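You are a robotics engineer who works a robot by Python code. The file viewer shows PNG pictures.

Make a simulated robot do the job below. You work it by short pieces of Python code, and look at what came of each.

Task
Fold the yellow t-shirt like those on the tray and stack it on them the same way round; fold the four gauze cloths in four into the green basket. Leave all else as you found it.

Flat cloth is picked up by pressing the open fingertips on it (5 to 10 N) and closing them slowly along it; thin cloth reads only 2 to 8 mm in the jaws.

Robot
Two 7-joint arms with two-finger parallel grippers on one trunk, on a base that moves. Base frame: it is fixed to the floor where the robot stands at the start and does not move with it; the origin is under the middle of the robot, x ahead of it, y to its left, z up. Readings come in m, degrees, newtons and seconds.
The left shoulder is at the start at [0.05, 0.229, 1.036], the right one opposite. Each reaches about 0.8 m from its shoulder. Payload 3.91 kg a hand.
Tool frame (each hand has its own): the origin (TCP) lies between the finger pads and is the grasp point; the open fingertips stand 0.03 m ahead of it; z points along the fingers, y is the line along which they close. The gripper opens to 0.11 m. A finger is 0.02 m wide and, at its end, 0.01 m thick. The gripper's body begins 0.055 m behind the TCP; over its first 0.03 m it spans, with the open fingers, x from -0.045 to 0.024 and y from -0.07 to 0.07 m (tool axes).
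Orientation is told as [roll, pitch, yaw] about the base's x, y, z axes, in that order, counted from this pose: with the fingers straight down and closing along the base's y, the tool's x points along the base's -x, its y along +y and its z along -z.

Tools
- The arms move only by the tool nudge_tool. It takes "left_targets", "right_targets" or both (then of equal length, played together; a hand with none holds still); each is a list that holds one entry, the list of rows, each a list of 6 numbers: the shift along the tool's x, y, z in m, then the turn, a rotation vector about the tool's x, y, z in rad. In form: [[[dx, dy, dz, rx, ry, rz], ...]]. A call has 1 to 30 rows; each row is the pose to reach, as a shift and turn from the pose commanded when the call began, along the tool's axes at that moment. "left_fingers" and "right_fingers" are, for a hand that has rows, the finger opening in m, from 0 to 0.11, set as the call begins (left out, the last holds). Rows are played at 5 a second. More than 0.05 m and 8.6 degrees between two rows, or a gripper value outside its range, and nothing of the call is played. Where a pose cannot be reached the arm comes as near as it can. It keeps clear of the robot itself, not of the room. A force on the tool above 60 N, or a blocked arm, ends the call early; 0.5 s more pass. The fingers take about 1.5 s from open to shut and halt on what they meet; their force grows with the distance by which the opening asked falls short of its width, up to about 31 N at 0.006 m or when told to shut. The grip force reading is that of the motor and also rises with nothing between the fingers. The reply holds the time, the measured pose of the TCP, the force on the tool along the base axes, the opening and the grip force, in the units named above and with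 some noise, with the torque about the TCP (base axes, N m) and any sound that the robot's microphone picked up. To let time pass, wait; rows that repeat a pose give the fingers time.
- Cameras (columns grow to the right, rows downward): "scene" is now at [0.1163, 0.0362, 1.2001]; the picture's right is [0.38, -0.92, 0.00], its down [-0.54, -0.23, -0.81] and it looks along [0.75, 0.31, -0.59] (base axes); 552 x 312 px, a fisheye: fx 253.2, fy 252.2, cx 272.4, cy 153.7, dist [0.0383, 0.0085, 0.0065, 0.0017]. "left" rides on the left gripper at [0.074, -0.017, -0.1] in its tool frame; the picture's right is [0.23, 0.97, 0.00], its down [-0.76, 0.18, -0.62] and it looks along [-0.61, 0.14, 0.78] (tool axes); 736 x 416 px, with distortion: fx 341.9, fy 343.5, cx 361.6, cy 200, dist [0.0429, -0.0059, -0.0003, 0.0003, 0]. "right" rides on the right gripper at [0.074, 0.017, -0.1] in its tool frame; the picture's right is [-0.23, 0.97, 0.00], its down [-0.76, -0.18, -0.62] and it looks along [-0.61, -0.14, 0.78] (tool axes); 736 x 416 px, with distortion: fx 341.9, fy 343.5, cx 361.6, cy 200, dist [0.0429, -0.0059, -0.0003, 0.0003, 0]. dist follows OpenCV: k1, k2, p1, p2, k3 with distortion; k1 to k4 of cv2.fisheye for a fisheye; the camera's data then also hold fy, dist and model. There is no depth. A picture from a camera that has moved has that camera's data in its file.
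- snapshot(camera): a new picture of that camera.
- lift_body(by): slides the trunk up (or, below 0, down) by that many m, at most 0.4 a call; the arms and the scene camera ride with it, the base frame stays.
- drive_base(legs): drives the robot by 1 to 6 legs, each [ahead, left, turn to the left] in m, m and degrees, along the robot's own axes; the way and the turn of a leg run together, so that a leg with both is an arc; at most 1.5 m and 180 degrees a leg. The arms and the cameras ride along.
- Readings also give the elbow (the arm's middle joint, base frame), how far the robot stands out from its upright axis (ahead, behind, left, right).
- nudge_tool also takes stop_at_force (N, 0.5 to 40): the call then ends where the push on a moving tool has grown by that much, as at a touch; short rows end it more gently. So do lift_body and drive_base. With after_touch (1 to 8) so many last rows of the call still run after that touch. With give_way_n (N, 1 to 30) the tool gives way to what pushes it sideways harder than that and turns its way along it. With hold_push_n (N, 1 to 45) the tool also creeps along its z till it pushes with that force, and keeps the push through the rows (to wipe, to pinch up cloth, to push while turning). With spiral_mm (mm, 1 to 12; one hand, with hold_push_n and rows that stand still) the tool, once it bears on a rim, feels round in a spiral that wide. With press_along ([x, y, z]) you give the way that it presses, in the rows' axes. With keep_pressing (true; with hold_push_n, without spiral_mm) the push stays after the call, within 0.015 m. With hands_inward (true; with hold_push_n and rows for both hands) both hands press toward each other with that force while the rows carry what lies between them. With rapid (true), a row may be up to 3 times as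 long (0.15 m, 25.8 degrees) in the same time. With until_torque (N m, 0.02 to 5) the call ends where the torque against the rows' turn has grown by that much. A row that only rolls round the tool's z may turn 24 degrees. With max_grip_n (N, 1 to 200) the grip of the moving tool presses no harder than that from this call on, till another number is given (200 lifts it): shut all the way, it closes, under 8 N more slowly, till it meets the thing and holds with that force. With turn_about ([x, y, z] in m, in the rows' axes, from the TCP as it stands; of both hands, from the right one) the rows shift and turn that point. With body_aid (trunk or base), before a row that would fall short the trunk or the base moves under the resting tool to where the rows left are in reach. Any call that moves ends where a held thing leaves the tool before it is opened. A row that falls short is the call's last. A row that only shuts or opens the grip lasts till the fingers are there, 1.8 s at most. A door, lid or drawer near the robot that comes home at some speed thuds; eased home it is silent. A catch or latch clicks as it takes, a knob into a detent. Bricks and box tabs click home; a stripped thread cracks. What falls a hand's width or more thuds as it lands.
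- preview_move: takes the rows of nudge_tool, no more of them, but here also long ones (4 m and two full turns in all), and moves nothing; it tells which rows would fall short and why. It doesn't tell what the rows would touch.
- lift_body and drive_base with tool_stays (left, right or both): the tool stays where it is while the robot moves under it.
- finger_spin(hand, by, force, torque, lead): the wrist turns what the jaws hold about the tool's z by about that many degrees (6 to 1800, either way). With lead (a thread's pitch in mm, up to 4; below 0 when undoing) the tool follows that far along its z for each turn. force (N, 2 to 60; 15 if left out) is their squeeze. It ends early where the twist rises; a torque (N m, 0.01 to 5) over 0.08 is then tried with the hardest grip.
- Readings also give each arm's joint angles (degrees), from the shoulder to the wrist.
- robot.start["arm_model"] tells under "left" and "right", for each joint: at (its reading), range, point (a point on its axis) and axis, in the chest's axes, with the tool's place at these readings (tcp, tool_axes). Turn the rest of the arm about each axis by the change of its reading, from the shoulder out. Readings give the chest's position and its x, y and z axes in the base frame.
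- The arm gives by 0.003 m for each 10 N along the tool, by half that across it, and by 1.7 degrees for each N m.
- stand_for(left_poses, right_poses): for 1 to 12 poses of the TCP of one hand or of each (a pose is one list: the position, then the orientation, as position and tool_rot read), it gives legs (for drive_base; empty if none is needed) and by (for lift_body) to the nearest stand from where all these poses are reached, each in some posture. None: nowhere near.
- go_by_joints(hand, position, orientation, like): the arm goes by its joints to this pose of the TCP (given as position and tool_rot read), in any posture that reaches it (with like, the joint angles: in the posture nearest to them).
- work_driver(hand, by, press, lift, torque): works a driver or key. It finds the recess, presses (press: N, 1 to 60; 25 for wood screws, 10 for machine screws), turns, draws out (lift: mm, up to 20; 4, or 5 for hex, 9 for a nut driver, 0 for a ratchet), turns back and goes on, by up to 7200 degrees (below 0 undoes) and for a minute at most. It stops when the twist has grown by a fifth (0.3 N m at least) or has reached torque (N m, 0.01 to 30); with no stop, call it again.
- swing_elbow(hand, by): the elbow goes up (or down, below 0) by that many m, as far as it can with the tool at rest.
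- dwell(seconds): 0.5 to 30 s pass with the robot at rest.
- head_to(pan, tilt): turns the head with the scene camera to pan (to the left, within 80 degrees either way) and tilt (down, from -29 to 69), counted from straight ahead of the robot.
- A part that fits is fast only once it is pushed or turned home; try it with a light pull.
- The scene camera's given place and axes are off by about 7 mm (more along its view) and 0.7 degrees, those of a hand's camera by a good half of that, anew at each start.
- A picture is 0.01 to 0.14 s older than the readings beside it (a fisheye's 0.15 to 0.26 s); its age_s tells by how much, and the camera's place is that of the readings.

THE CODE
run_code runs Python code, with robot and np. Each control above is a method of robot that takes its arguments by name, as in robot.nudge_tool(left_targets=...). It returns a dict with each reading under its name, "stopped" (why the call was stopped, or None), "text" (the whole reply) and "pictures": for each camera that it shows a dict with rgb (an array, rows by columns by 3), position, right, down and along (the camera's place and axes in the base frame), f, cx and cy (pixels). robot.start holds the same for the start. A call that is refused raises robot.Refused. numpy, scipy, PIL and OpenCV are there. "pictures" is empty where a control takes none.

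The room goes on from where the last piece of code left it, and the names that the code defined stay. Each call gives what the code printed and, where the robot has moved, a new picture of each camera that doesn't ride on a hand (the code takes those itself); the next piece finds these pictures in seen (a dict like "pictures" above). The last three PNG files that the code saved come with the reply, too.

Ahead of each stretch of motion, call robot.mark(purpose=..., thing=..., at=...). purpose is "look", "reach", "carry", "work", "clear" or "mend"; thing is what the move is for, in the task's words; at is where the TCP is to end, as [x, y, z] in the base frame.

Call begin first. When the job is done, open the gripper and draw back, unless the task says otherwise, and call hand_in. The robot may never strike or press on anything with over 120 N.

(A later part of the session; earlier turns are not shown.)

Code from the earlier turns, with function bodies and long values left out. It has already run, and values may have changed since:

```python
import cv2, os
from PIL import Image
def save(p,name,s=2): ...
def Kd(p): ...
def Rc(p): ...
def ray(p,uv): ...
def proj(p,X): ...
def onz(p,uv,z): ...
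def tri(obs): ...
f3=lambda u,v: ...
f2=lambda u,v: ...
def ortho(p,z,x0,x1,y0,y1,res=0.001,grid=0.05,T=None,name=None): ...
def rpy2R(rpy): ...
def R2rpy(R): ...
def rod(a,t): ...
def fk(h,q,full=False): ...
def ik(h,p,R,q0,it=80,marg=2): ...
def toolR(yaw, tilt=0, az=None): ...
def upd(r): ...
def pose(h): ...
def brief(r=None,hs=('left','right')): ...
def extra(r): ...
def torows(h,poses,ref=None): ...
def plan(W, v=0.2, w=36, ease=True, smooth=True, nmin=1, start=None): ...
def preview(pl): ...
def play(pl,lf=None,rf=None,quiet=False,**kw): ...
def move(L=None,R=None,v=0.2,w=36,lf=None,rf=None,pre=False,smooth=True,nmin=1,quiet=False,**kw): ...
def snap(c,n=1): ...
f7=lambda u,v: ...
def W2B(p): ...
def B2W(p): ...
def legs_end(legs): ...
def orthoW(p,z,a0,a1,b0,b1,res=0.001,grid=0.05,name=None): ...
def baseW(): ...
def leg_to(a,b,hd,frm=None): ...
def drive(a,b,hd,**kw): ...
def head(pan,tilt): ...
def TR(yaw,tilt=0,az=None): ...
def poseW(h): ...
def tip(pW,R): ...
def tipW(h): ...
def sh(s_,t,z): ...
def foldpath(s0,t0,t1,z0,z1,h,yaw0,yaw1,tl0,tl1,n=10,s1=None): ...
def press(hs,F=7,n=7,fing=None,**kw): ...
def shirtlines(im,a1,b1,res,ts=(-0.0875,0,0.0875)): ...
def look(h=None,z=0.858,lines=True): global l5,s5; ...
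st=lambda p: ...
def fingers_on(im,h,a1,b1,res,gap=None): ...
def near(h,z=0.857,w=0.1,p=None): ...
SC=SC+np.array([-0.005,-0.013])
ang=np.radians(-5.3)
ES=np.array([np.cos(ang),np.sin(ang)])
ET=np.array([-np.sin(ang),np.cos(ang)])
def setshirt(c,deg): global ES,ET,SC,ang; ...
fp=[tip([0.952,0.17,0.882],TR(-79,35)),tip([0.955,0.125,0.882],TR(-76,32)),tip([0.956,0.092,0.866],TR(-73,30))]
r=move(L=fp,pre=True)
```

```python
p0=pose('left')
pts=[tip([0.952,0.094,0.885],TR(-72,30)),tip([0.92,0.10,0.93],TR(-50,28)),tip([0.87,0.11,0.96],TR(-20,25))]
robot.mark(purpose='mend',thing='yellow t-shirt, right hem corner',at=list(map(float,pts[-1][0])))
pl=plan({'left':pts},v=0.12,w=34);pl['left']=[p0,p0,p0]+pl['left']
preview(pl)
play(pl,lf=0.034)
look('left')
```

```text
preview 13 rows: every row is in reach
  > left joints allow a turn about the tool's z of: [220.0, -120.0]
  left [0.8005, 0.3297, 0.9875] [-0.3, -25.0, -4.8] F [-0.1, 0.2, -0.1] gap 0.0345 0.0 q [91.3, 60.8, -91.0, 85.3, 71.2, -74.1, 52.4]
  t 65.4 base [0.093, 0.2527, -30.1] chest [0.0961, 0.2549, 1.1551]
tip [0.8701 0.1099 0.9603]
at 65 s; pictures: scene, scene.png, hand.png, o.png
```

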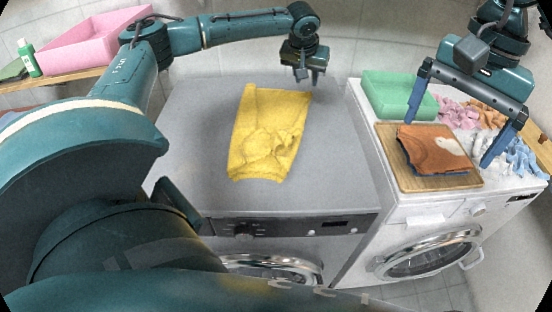

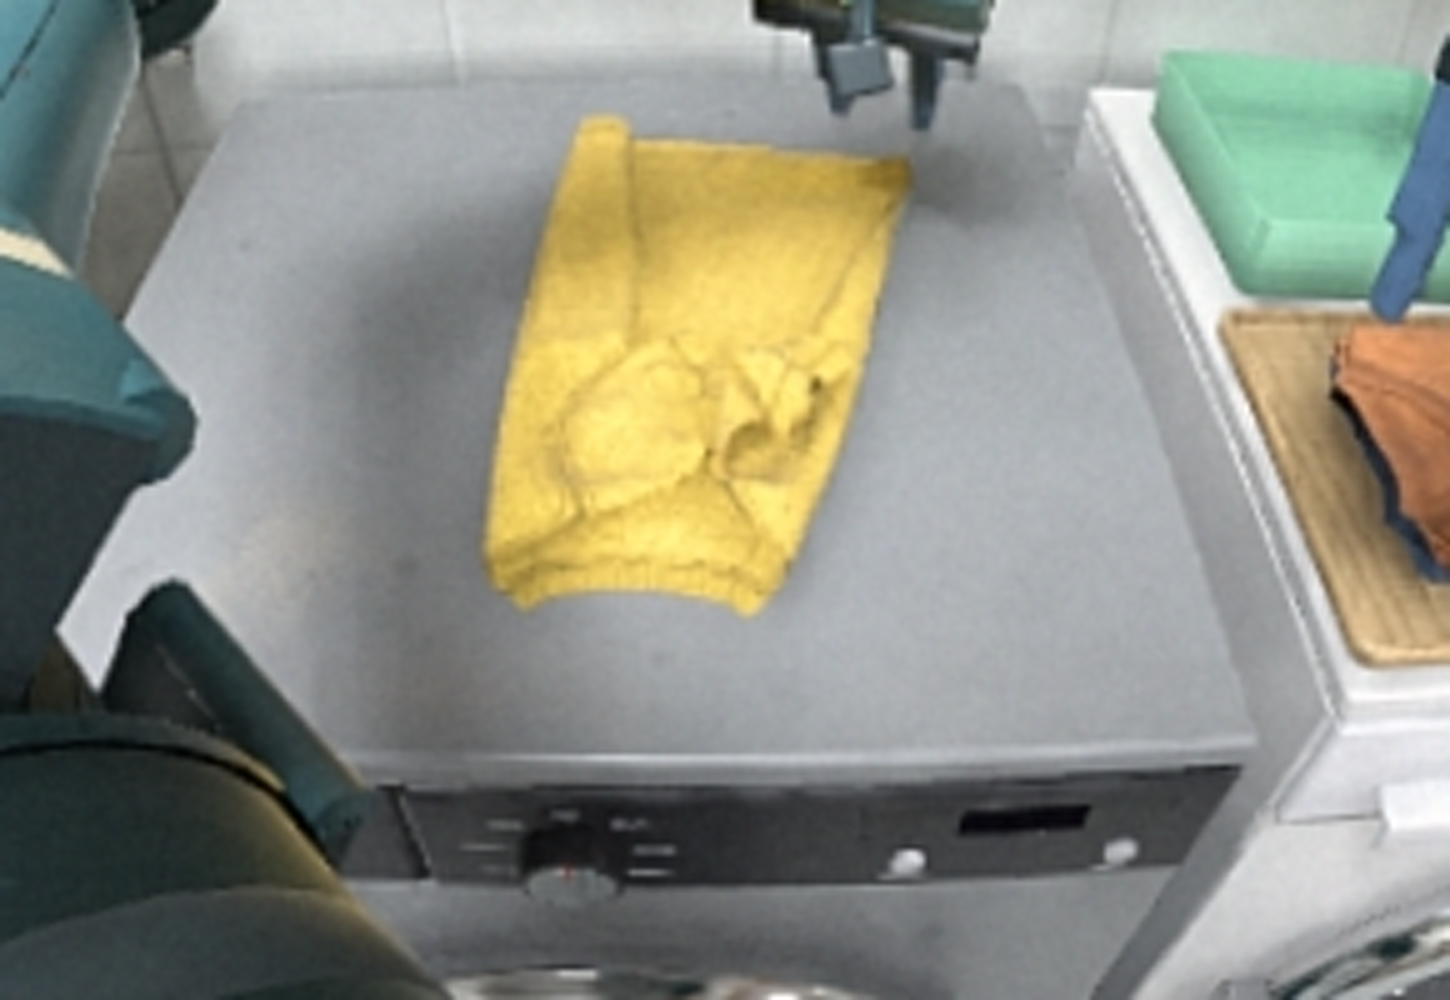

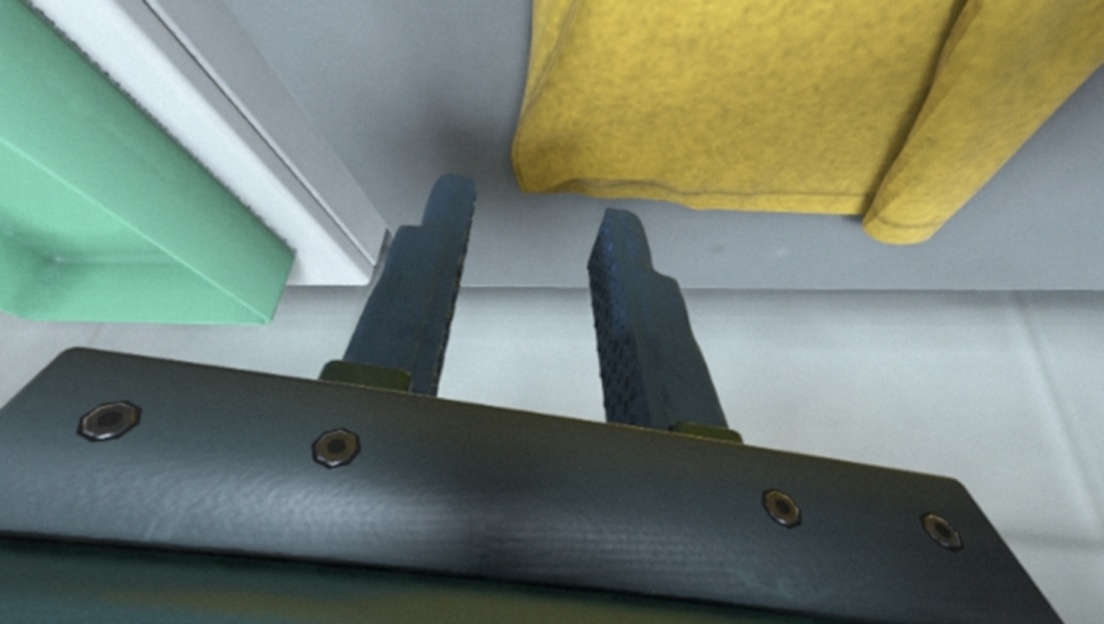

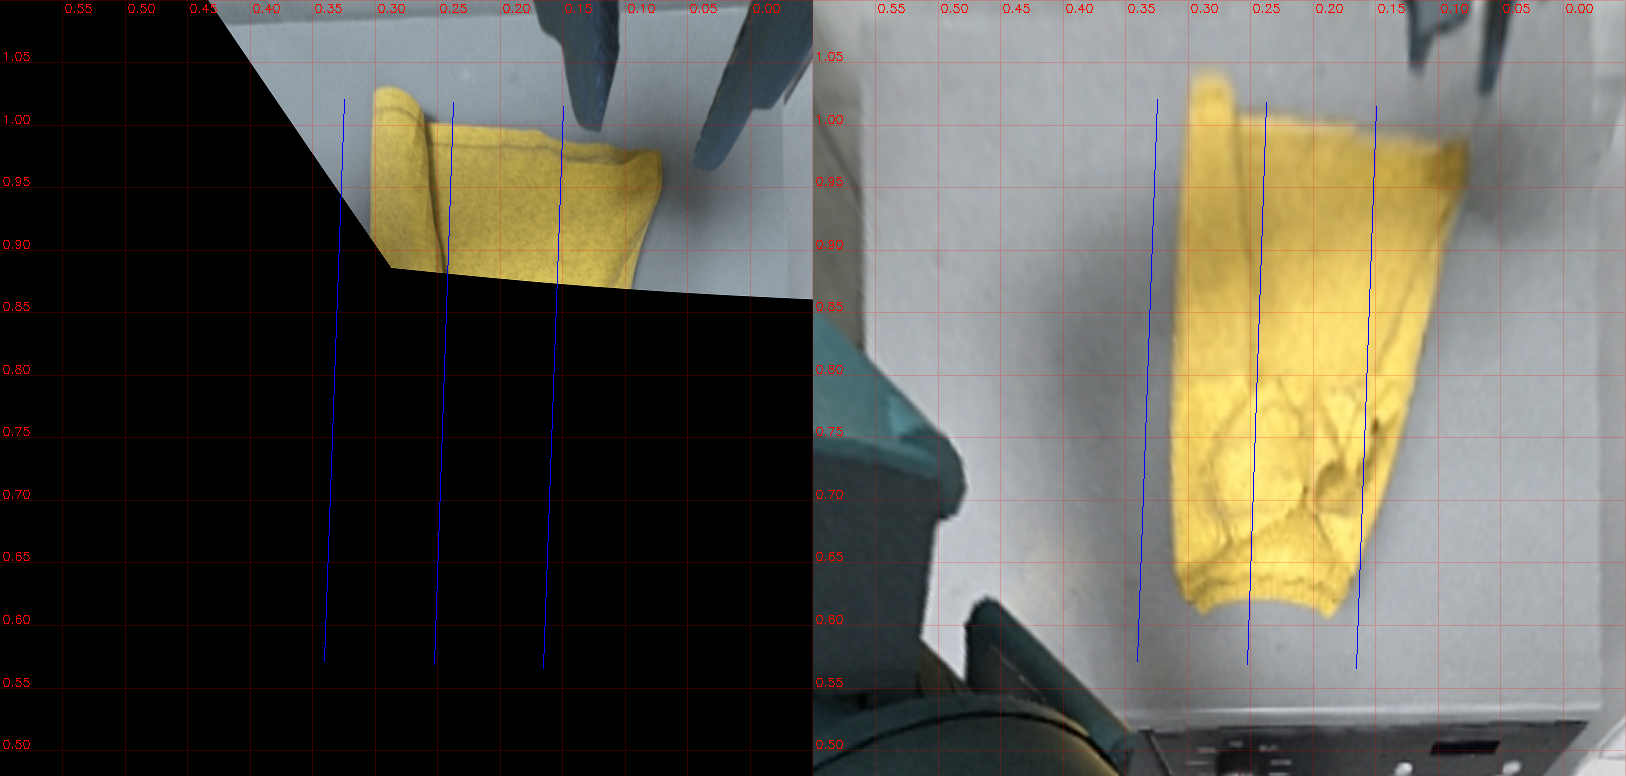

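```python
setshirt([0.609,0.238],-2.5)
Rg=TR(-10,20);g=np.array([0.935,0.094,0.864])
def roll(R,deg,az=0):
    # lean the fingers to the right (deg>0) about the horizontal axis at azimuth az (machine frame)
    a=W2B([np.cos(np.radians(az)),np.sin(np.radians(az)),0]);return rod(a,np.radians(-deg))@R
print(B2W(roll(TR(0,0),30)[:,2]))
fp=[tip([0.94,0.105,0.885],roll(TR(-6,20),10)),tip([0.945,0.135,0.895],roll(TR(-3,20),25)),tip([0.948,0.175,0.882],roll(TR(-2,20),40))]
move(L=[tip(g,Rg)]+fp,pre=True)
robot.mark(purpose='mend',thing='yellow t-shirt, right hem corner',at=list(map(float,tip(g,Rg)[0])))
move(L=[tip(g+[-0.006,0,0.03],Rg),tip(g,Rg)],v=0.12)
l5=snap('left',1);save(l5,'hand.png',1.5)
Image.fromarray(near('left',p=l5)).save('o.png')
```

```text
[-0.    -0.5   -0.866]
preview 10 rows: every row is in reach
  > left joints allow a turn about the tool's z of: [210.0, -130.0]
  left [0.8702, 0.3288, 0.8917] [0.2, -19.9, 4.8] F [-0.3, 0.4, 0.2] gap 0.0345 0.0 q [81.8, 43.9, -92.2, 50.7, 75.9, -65.9, 46.0]
  t 67.3 base [0.093, 0.2527, -30.1] chest [0.0962, 0.2549, 1.1555]
at 67 s; pictures: scene, hand.png, o.png
```

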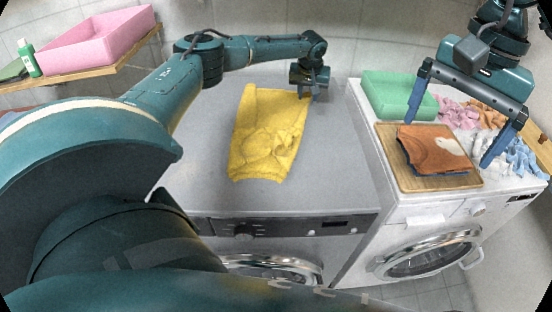

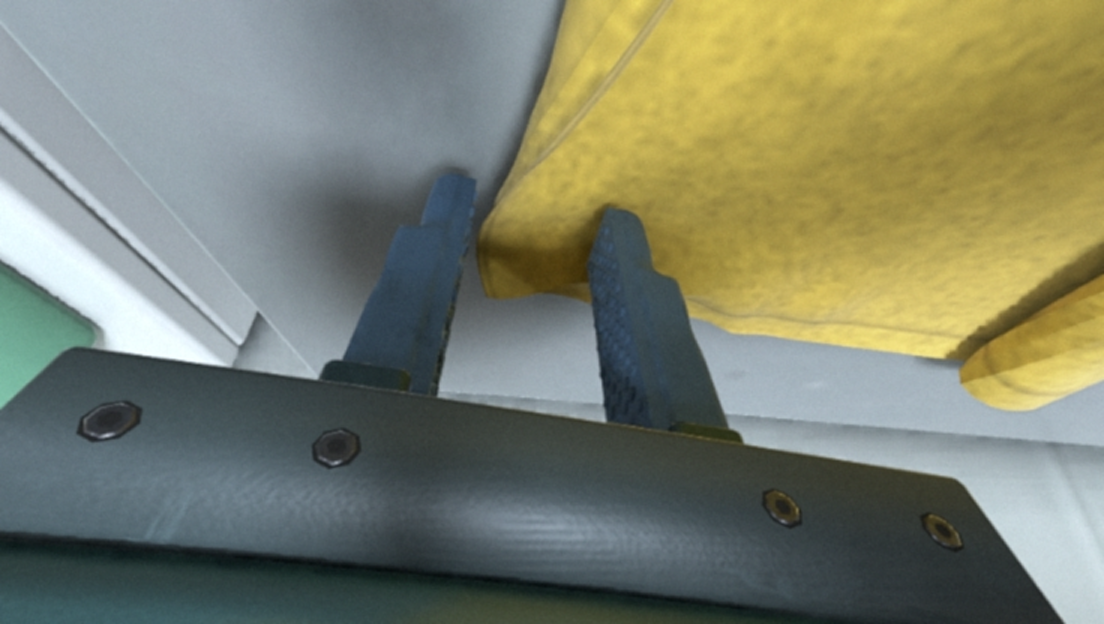

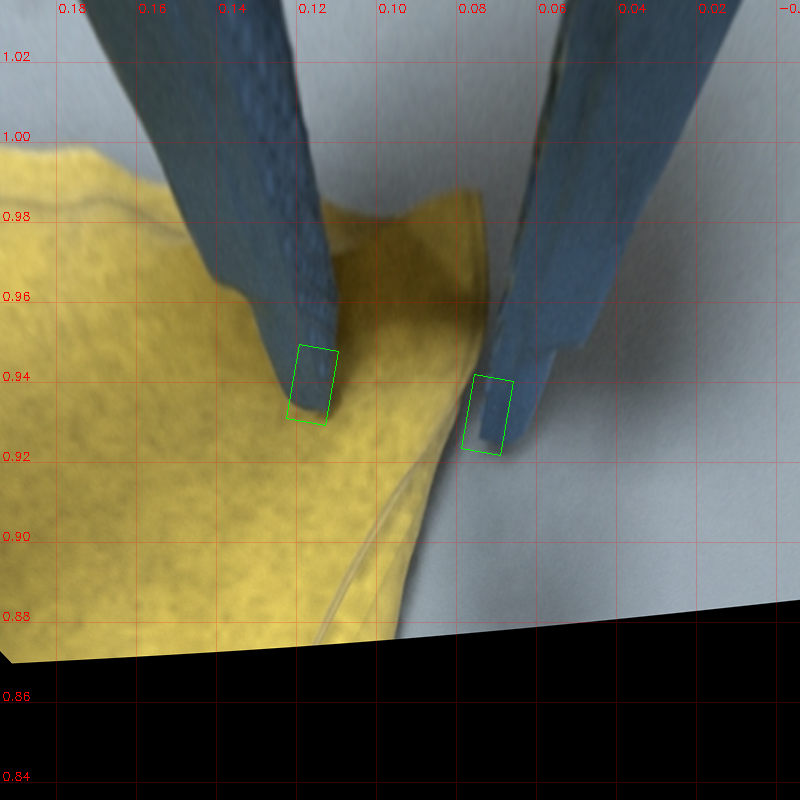

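```python
r=press('left',5,5)
r=press('left',5,2,fing=0.0,max_grip_n=7.5)
look('left')
```

```text
> left_mean force: [-0.1, 0.23, 0.55]
  > right_mean force: [-0.14, -0.26, 0.44]
  > left joints allow a turn about the tool's z of: [210.0, -130.0]
  left tip [0.9355 0.0941 0.8554] F [-0.3, 1.0, 4.3] gap 0.0345 0.3 t 68.5
  > left_mean force: [-0.24, 1.13, 5.18]
  > right_mean force: [-0.12, -0.32, 0.23]
  > left joints allow a turn about the tool's z of: [210.0, -130.0]
  left tip [0.9355 0.0939 0.8555] F [-0.3, 1.1, 5.2] gap 0.0038 6.2 t 71.2
tip [0.9355 0.0939 0.8555]
at 71 s; pictures: scene, scene.png, hand.png, o.png
```

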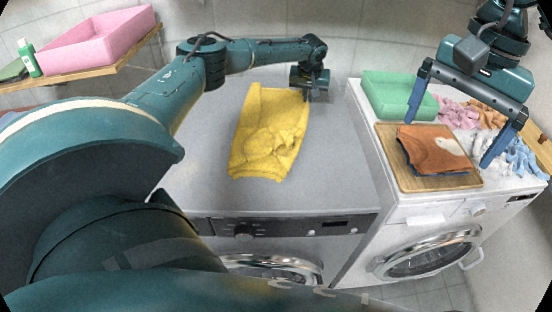

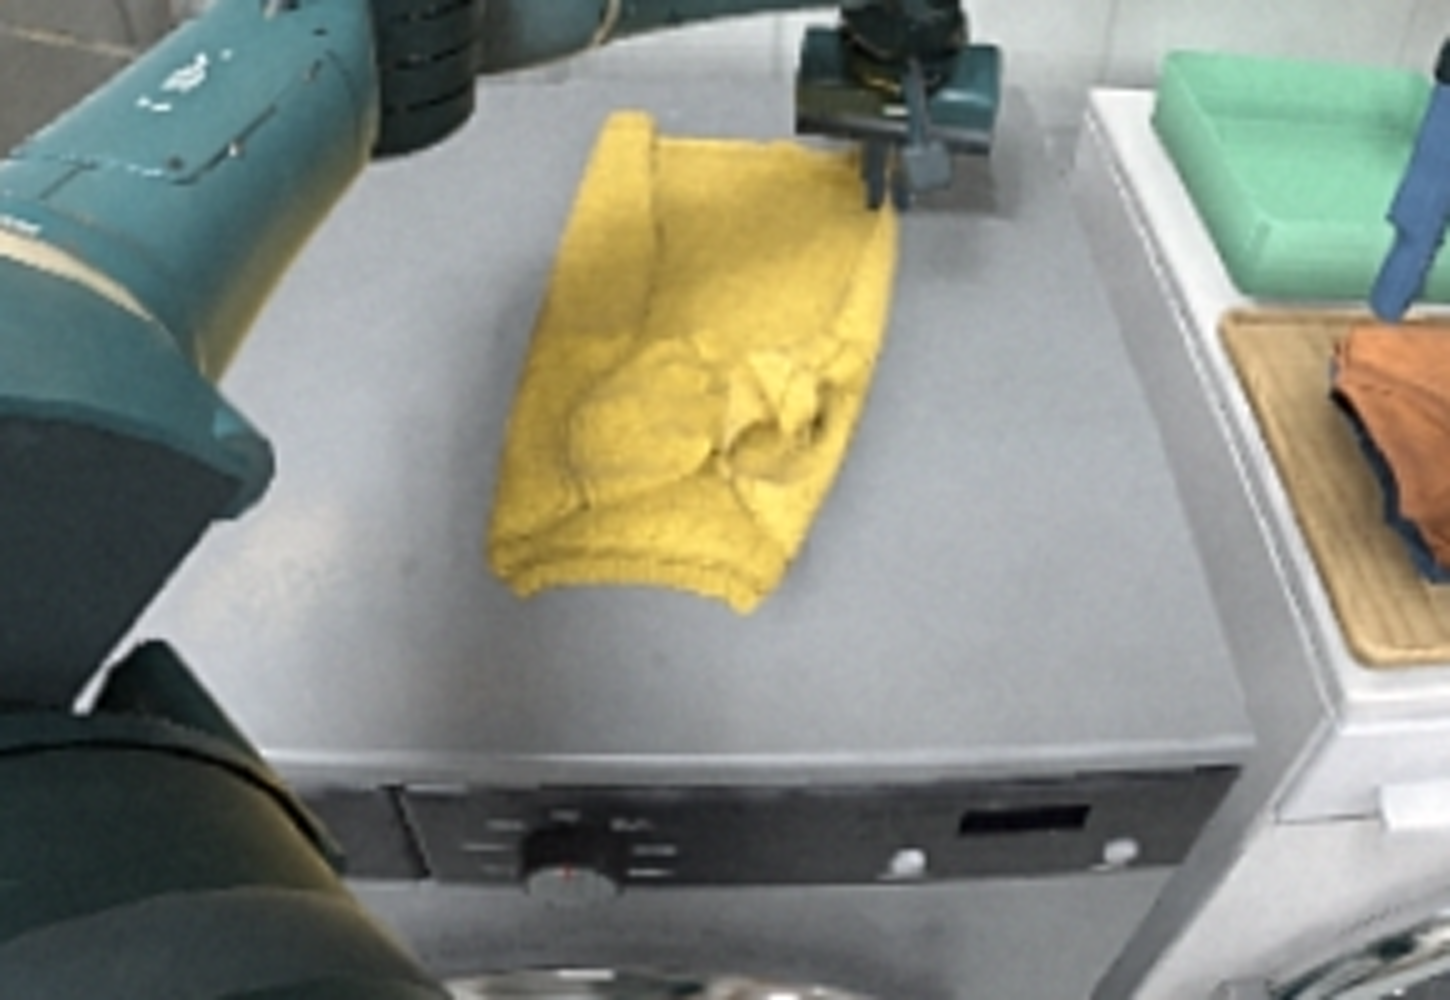

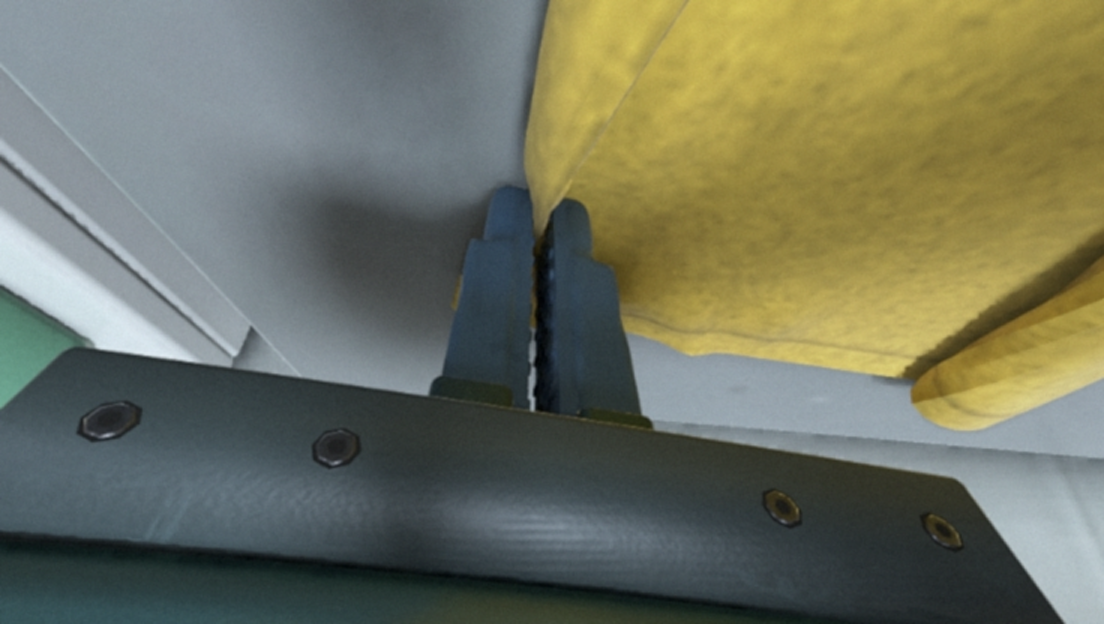

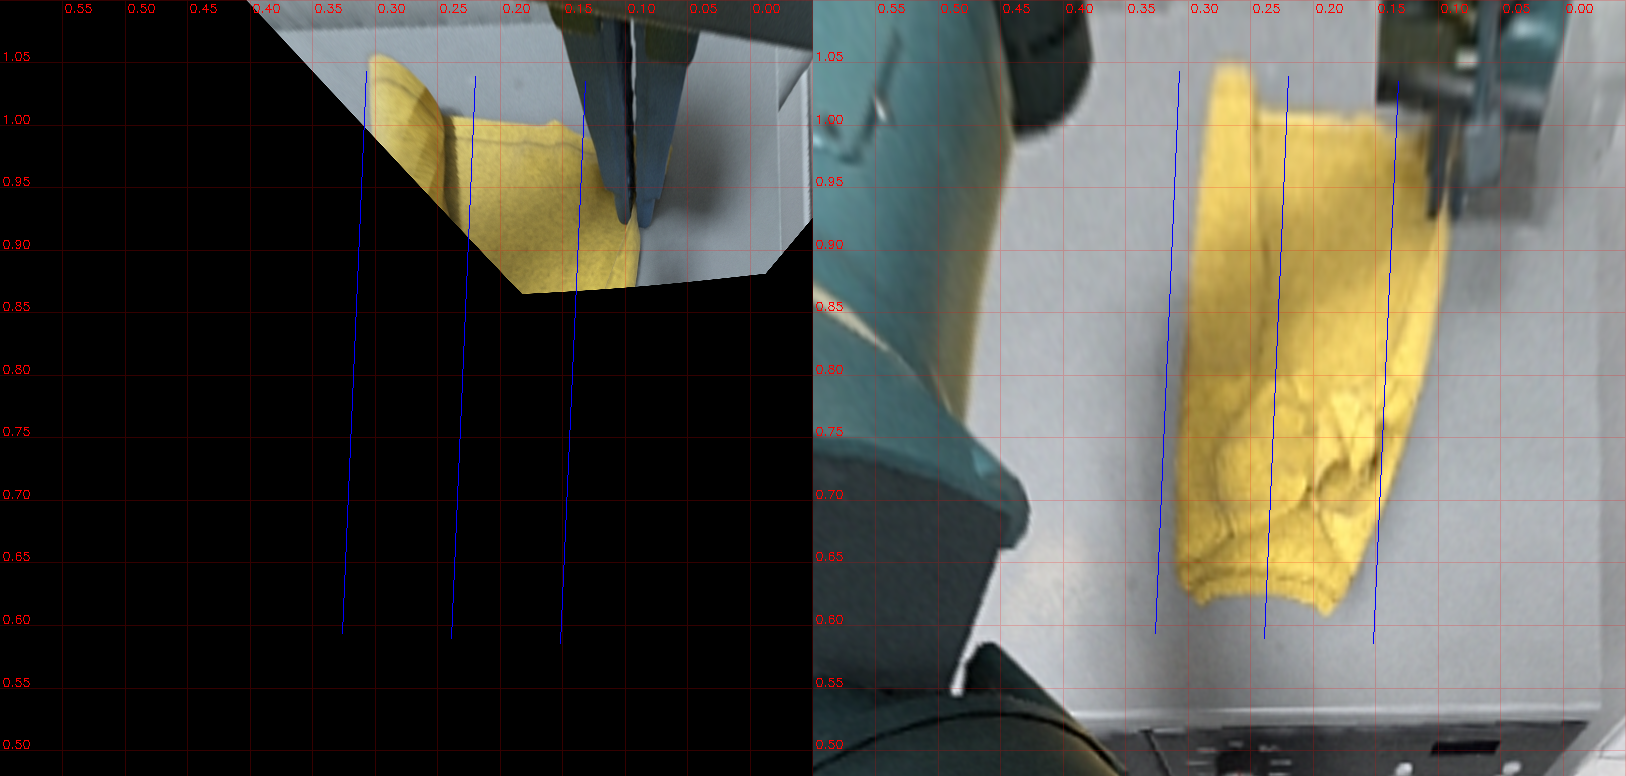

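```python
setshirt([0.613,0.240],-5.0)
fp=[tip([0.938,0.099,0.876],roll(TR(-7,20),8)),tip([0.940,0.124,0.890],roll(TR(-4,20),24)),tip([0.943,0.162,0.882],roll(TR(-2,20),40))]
robot.mark(purpose='work',thing='yellow t-shirt, fold right hem corner in',at=list(map(float,fp[-1][0])))
move(L=fp,v=0.06,w=25,max_grip_n=200)
look('left')
```

```text
> left joints allow a turn about the tool's z of: [200.0, -140.0]
  left [0.8552, 0.4132, 0.9013] [-42.1, -16.2, 26.5] F [-0.2, 0.1, 0.0] gap 0.0032 5.2 q [62.4, 70.5, -73.9, 67.4, 109.3, -37.0, 32.5]
  t 73.8 base [0.093, 0.2526, -30.1] chest [0.0961, 0.2548, 1.1557]
tip [0.9425 0.1626 0.8799]
at 74 s; pictures: scene, scene.png, hand.png, o.png
```

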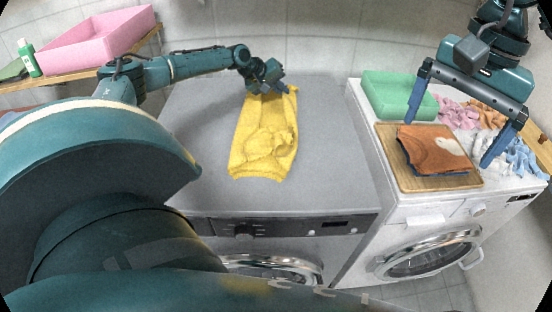

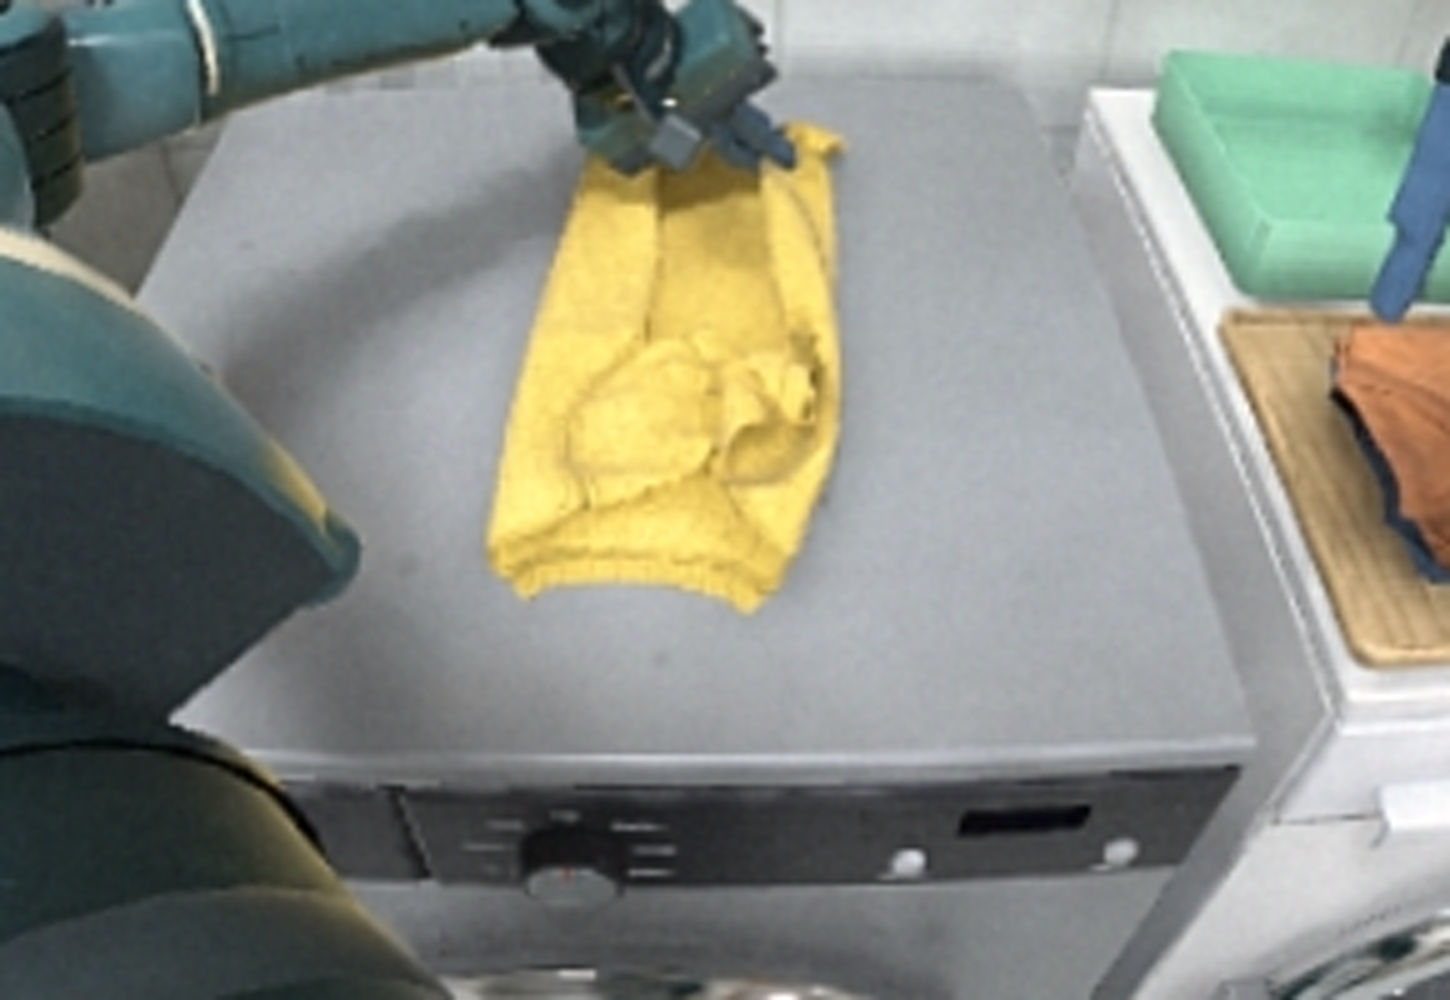

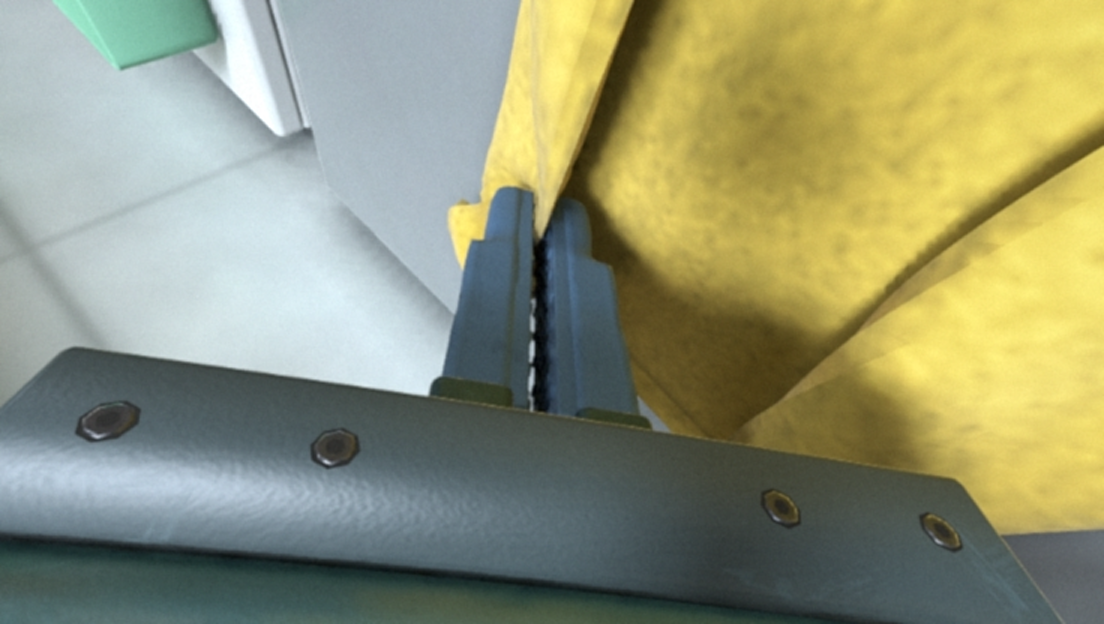

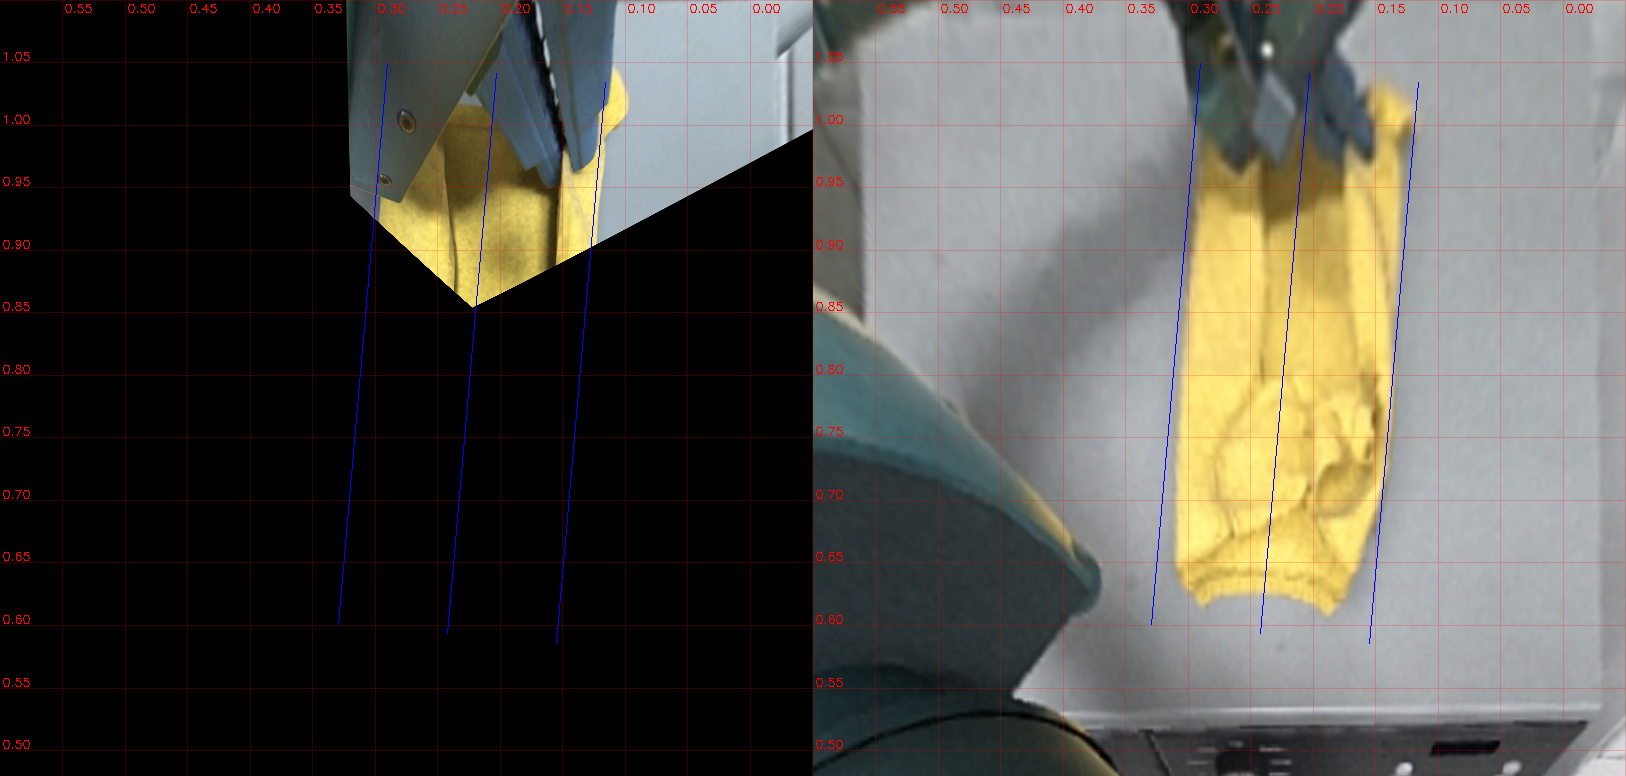

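```python
Rr=roll(TR(-2,20),44)
move(L=[tip([0.945,0.176,0.871],Rr)],v=0.04,nmin=3,quiet=True)
lh=snap('left');save(lh,'hand0.png',1.5)
p0=pose('left')
pts=[tip([0.940,0.205,0.884],Rr),tip([0.90,0.235,0.93],roll(TR(-10,18),30)),tip([0.78,0.24,0.99],TR(-45,5))]
robot.mark(purpose='clear',thing='yellow t-shirt, right hem corner',at=list(map(float,pts[-1][0])))
pl=plan({'left':pts},v=0.12,w=34);pl['left']=[p0,p0]+pl['left']
play(pl,lf=0.018)
look('left')
```

```text
> left joints allow a turn about the tool's z of: [200.0, -170.0]
  > left joints allow a turn about the tool's z of: [190.0, -150.0]
  left [0.6903, 0.433, 1.0192] [0.2, -5.4, -30.1] F [0.2, 0.4, 0.2] gap 0.0183 0.0 q [77.3, 79.5, -66.0, 99.7, 87.7, -96.8, 19.2]
  t 83.3 base [0.093, 0.2527, -30.1] chest [0.0961, 0.2549, 1.1556]
tip [0.7801 0.2404 0.9893]
at 83 s; pictures: scene, scene.png, hand.png, o.png
```

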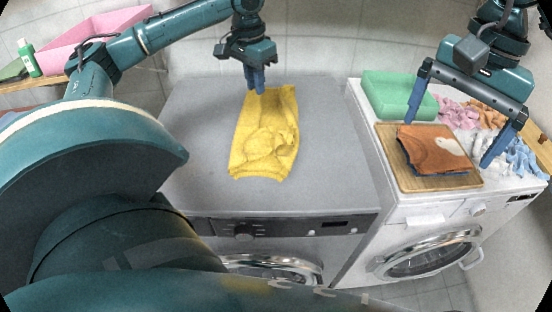

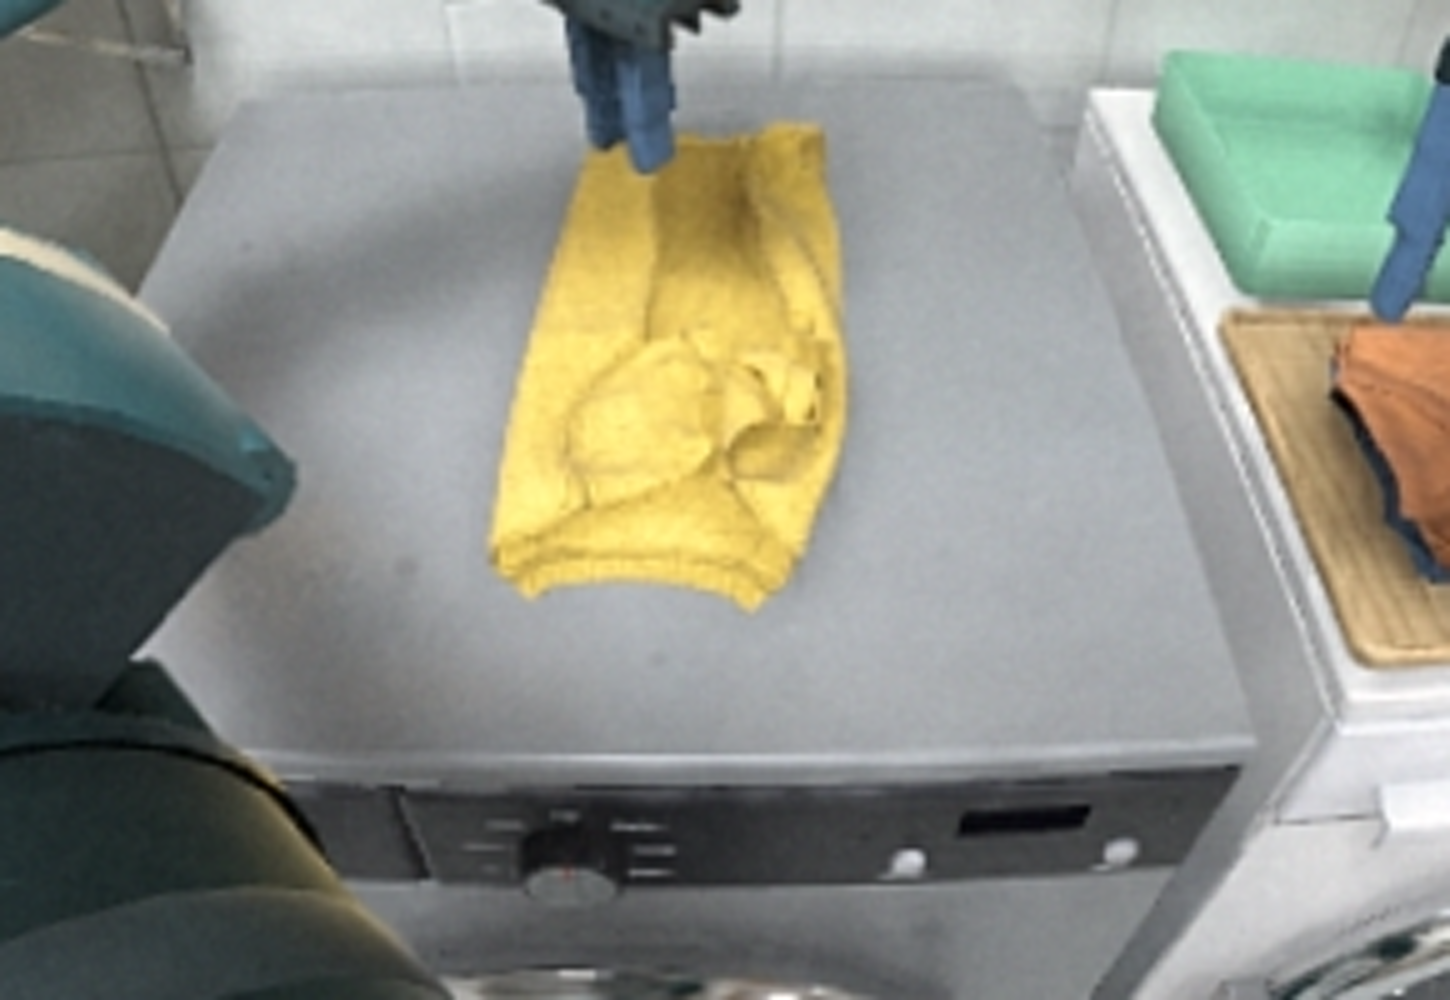

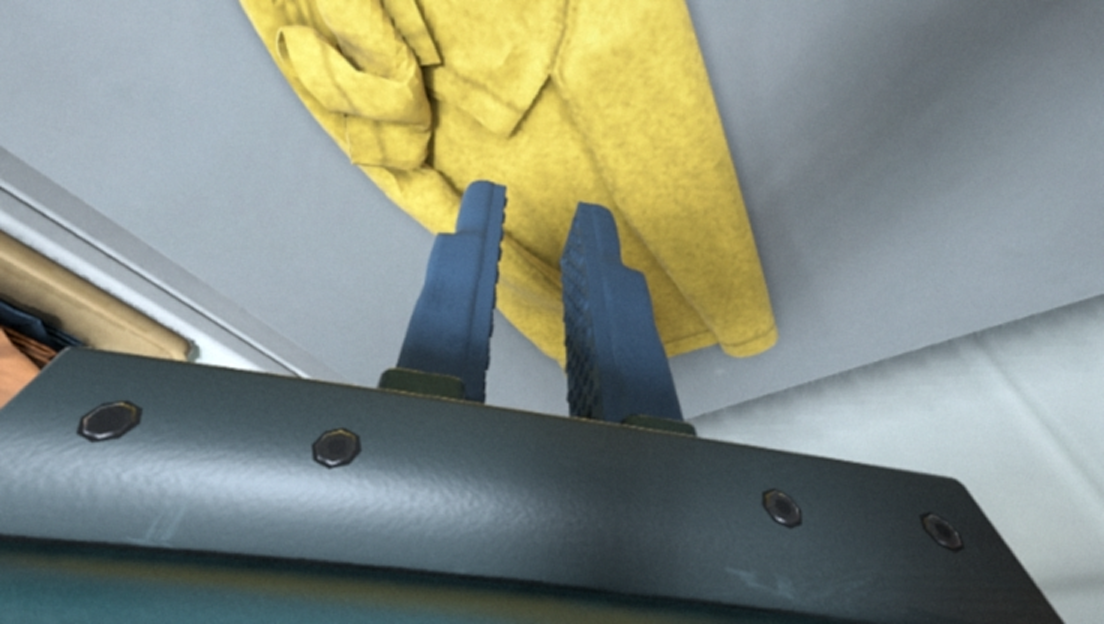

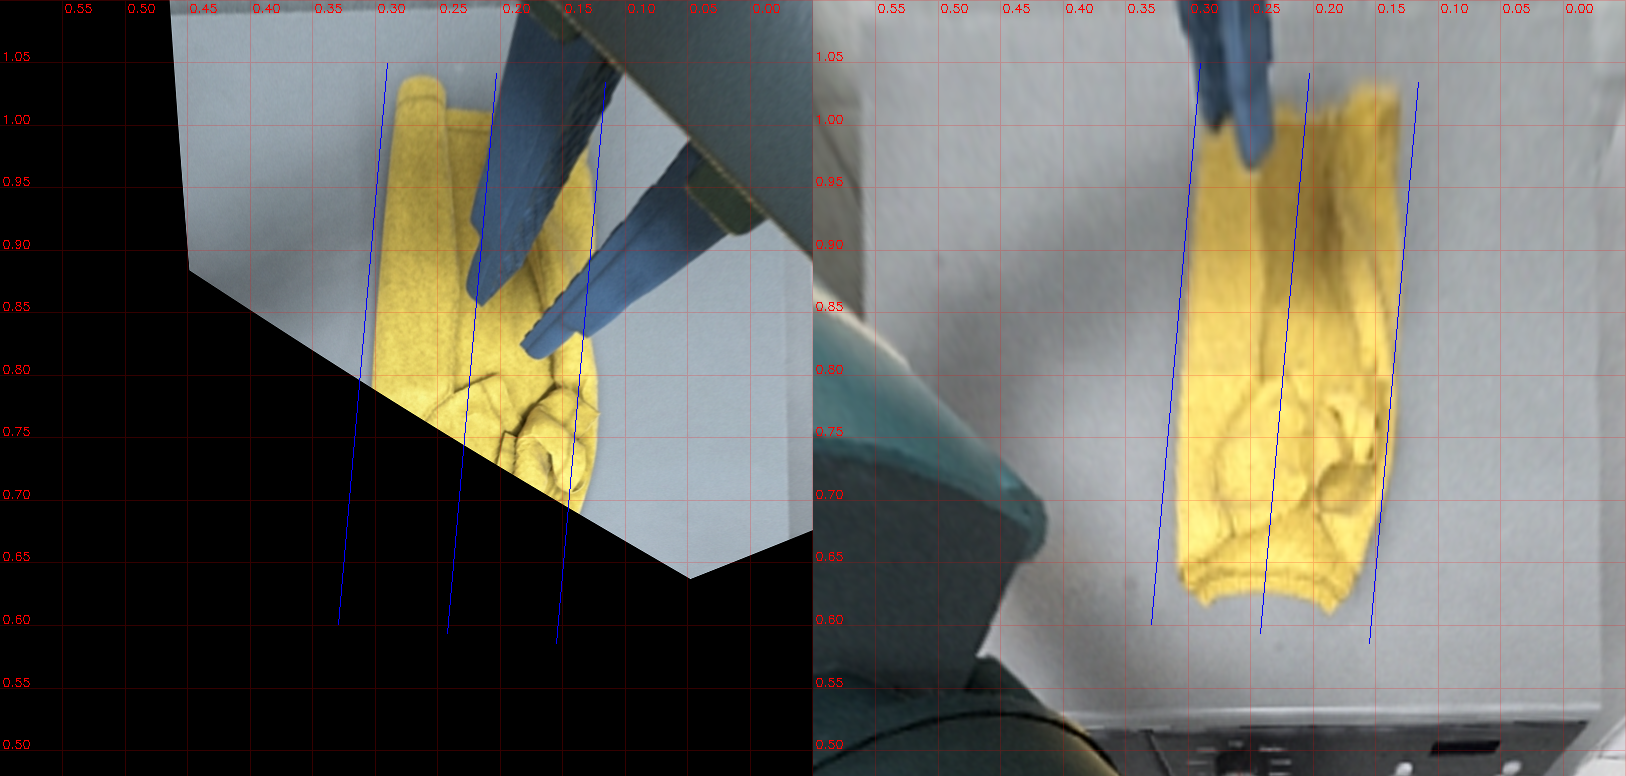

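```python
def zoom(p,u0,u1,v0,v1,k,name=None,step=20):
    im=cv2.resize(np.ascontiguousarray(p['rgb'][v0:v1,u0:u1]),None,fx=k,fy=k,interpolation=cv2.INTER_CUBIC)
    for u in range(-(-u0//step)*step,u1,step):
        x=int((u-u0+.5)*k);cv2.line(im,(x,0),(x,8),(255,0,0),1);cv2.putText(im,str(u),(x+2,18),0,0.4,(255,0,0),1)
    for v in range(-(-v0//step)*step,v1,step):
        y=int((v-v0+.5)*k);cv2.line(im,(0,y),(8,y),(255,0,0),1);cv2.putText(im,str(v),(10,y+4),0,0.4,(255,0,0),1)
    if name: Image.fromarray(im).save(name)
    return im
l6=snap('left',5);s6=snap('scene',8)
zoom(l6,150,400,0,170,5,'hand.png');zoom(s6,220,310,105,190,11,'scene.png',10)
r6=snap('right',3);save(r6,'right.png',1.5)
```

```text
at 83 s; pictures: hand.png, scene.png, right.png
```

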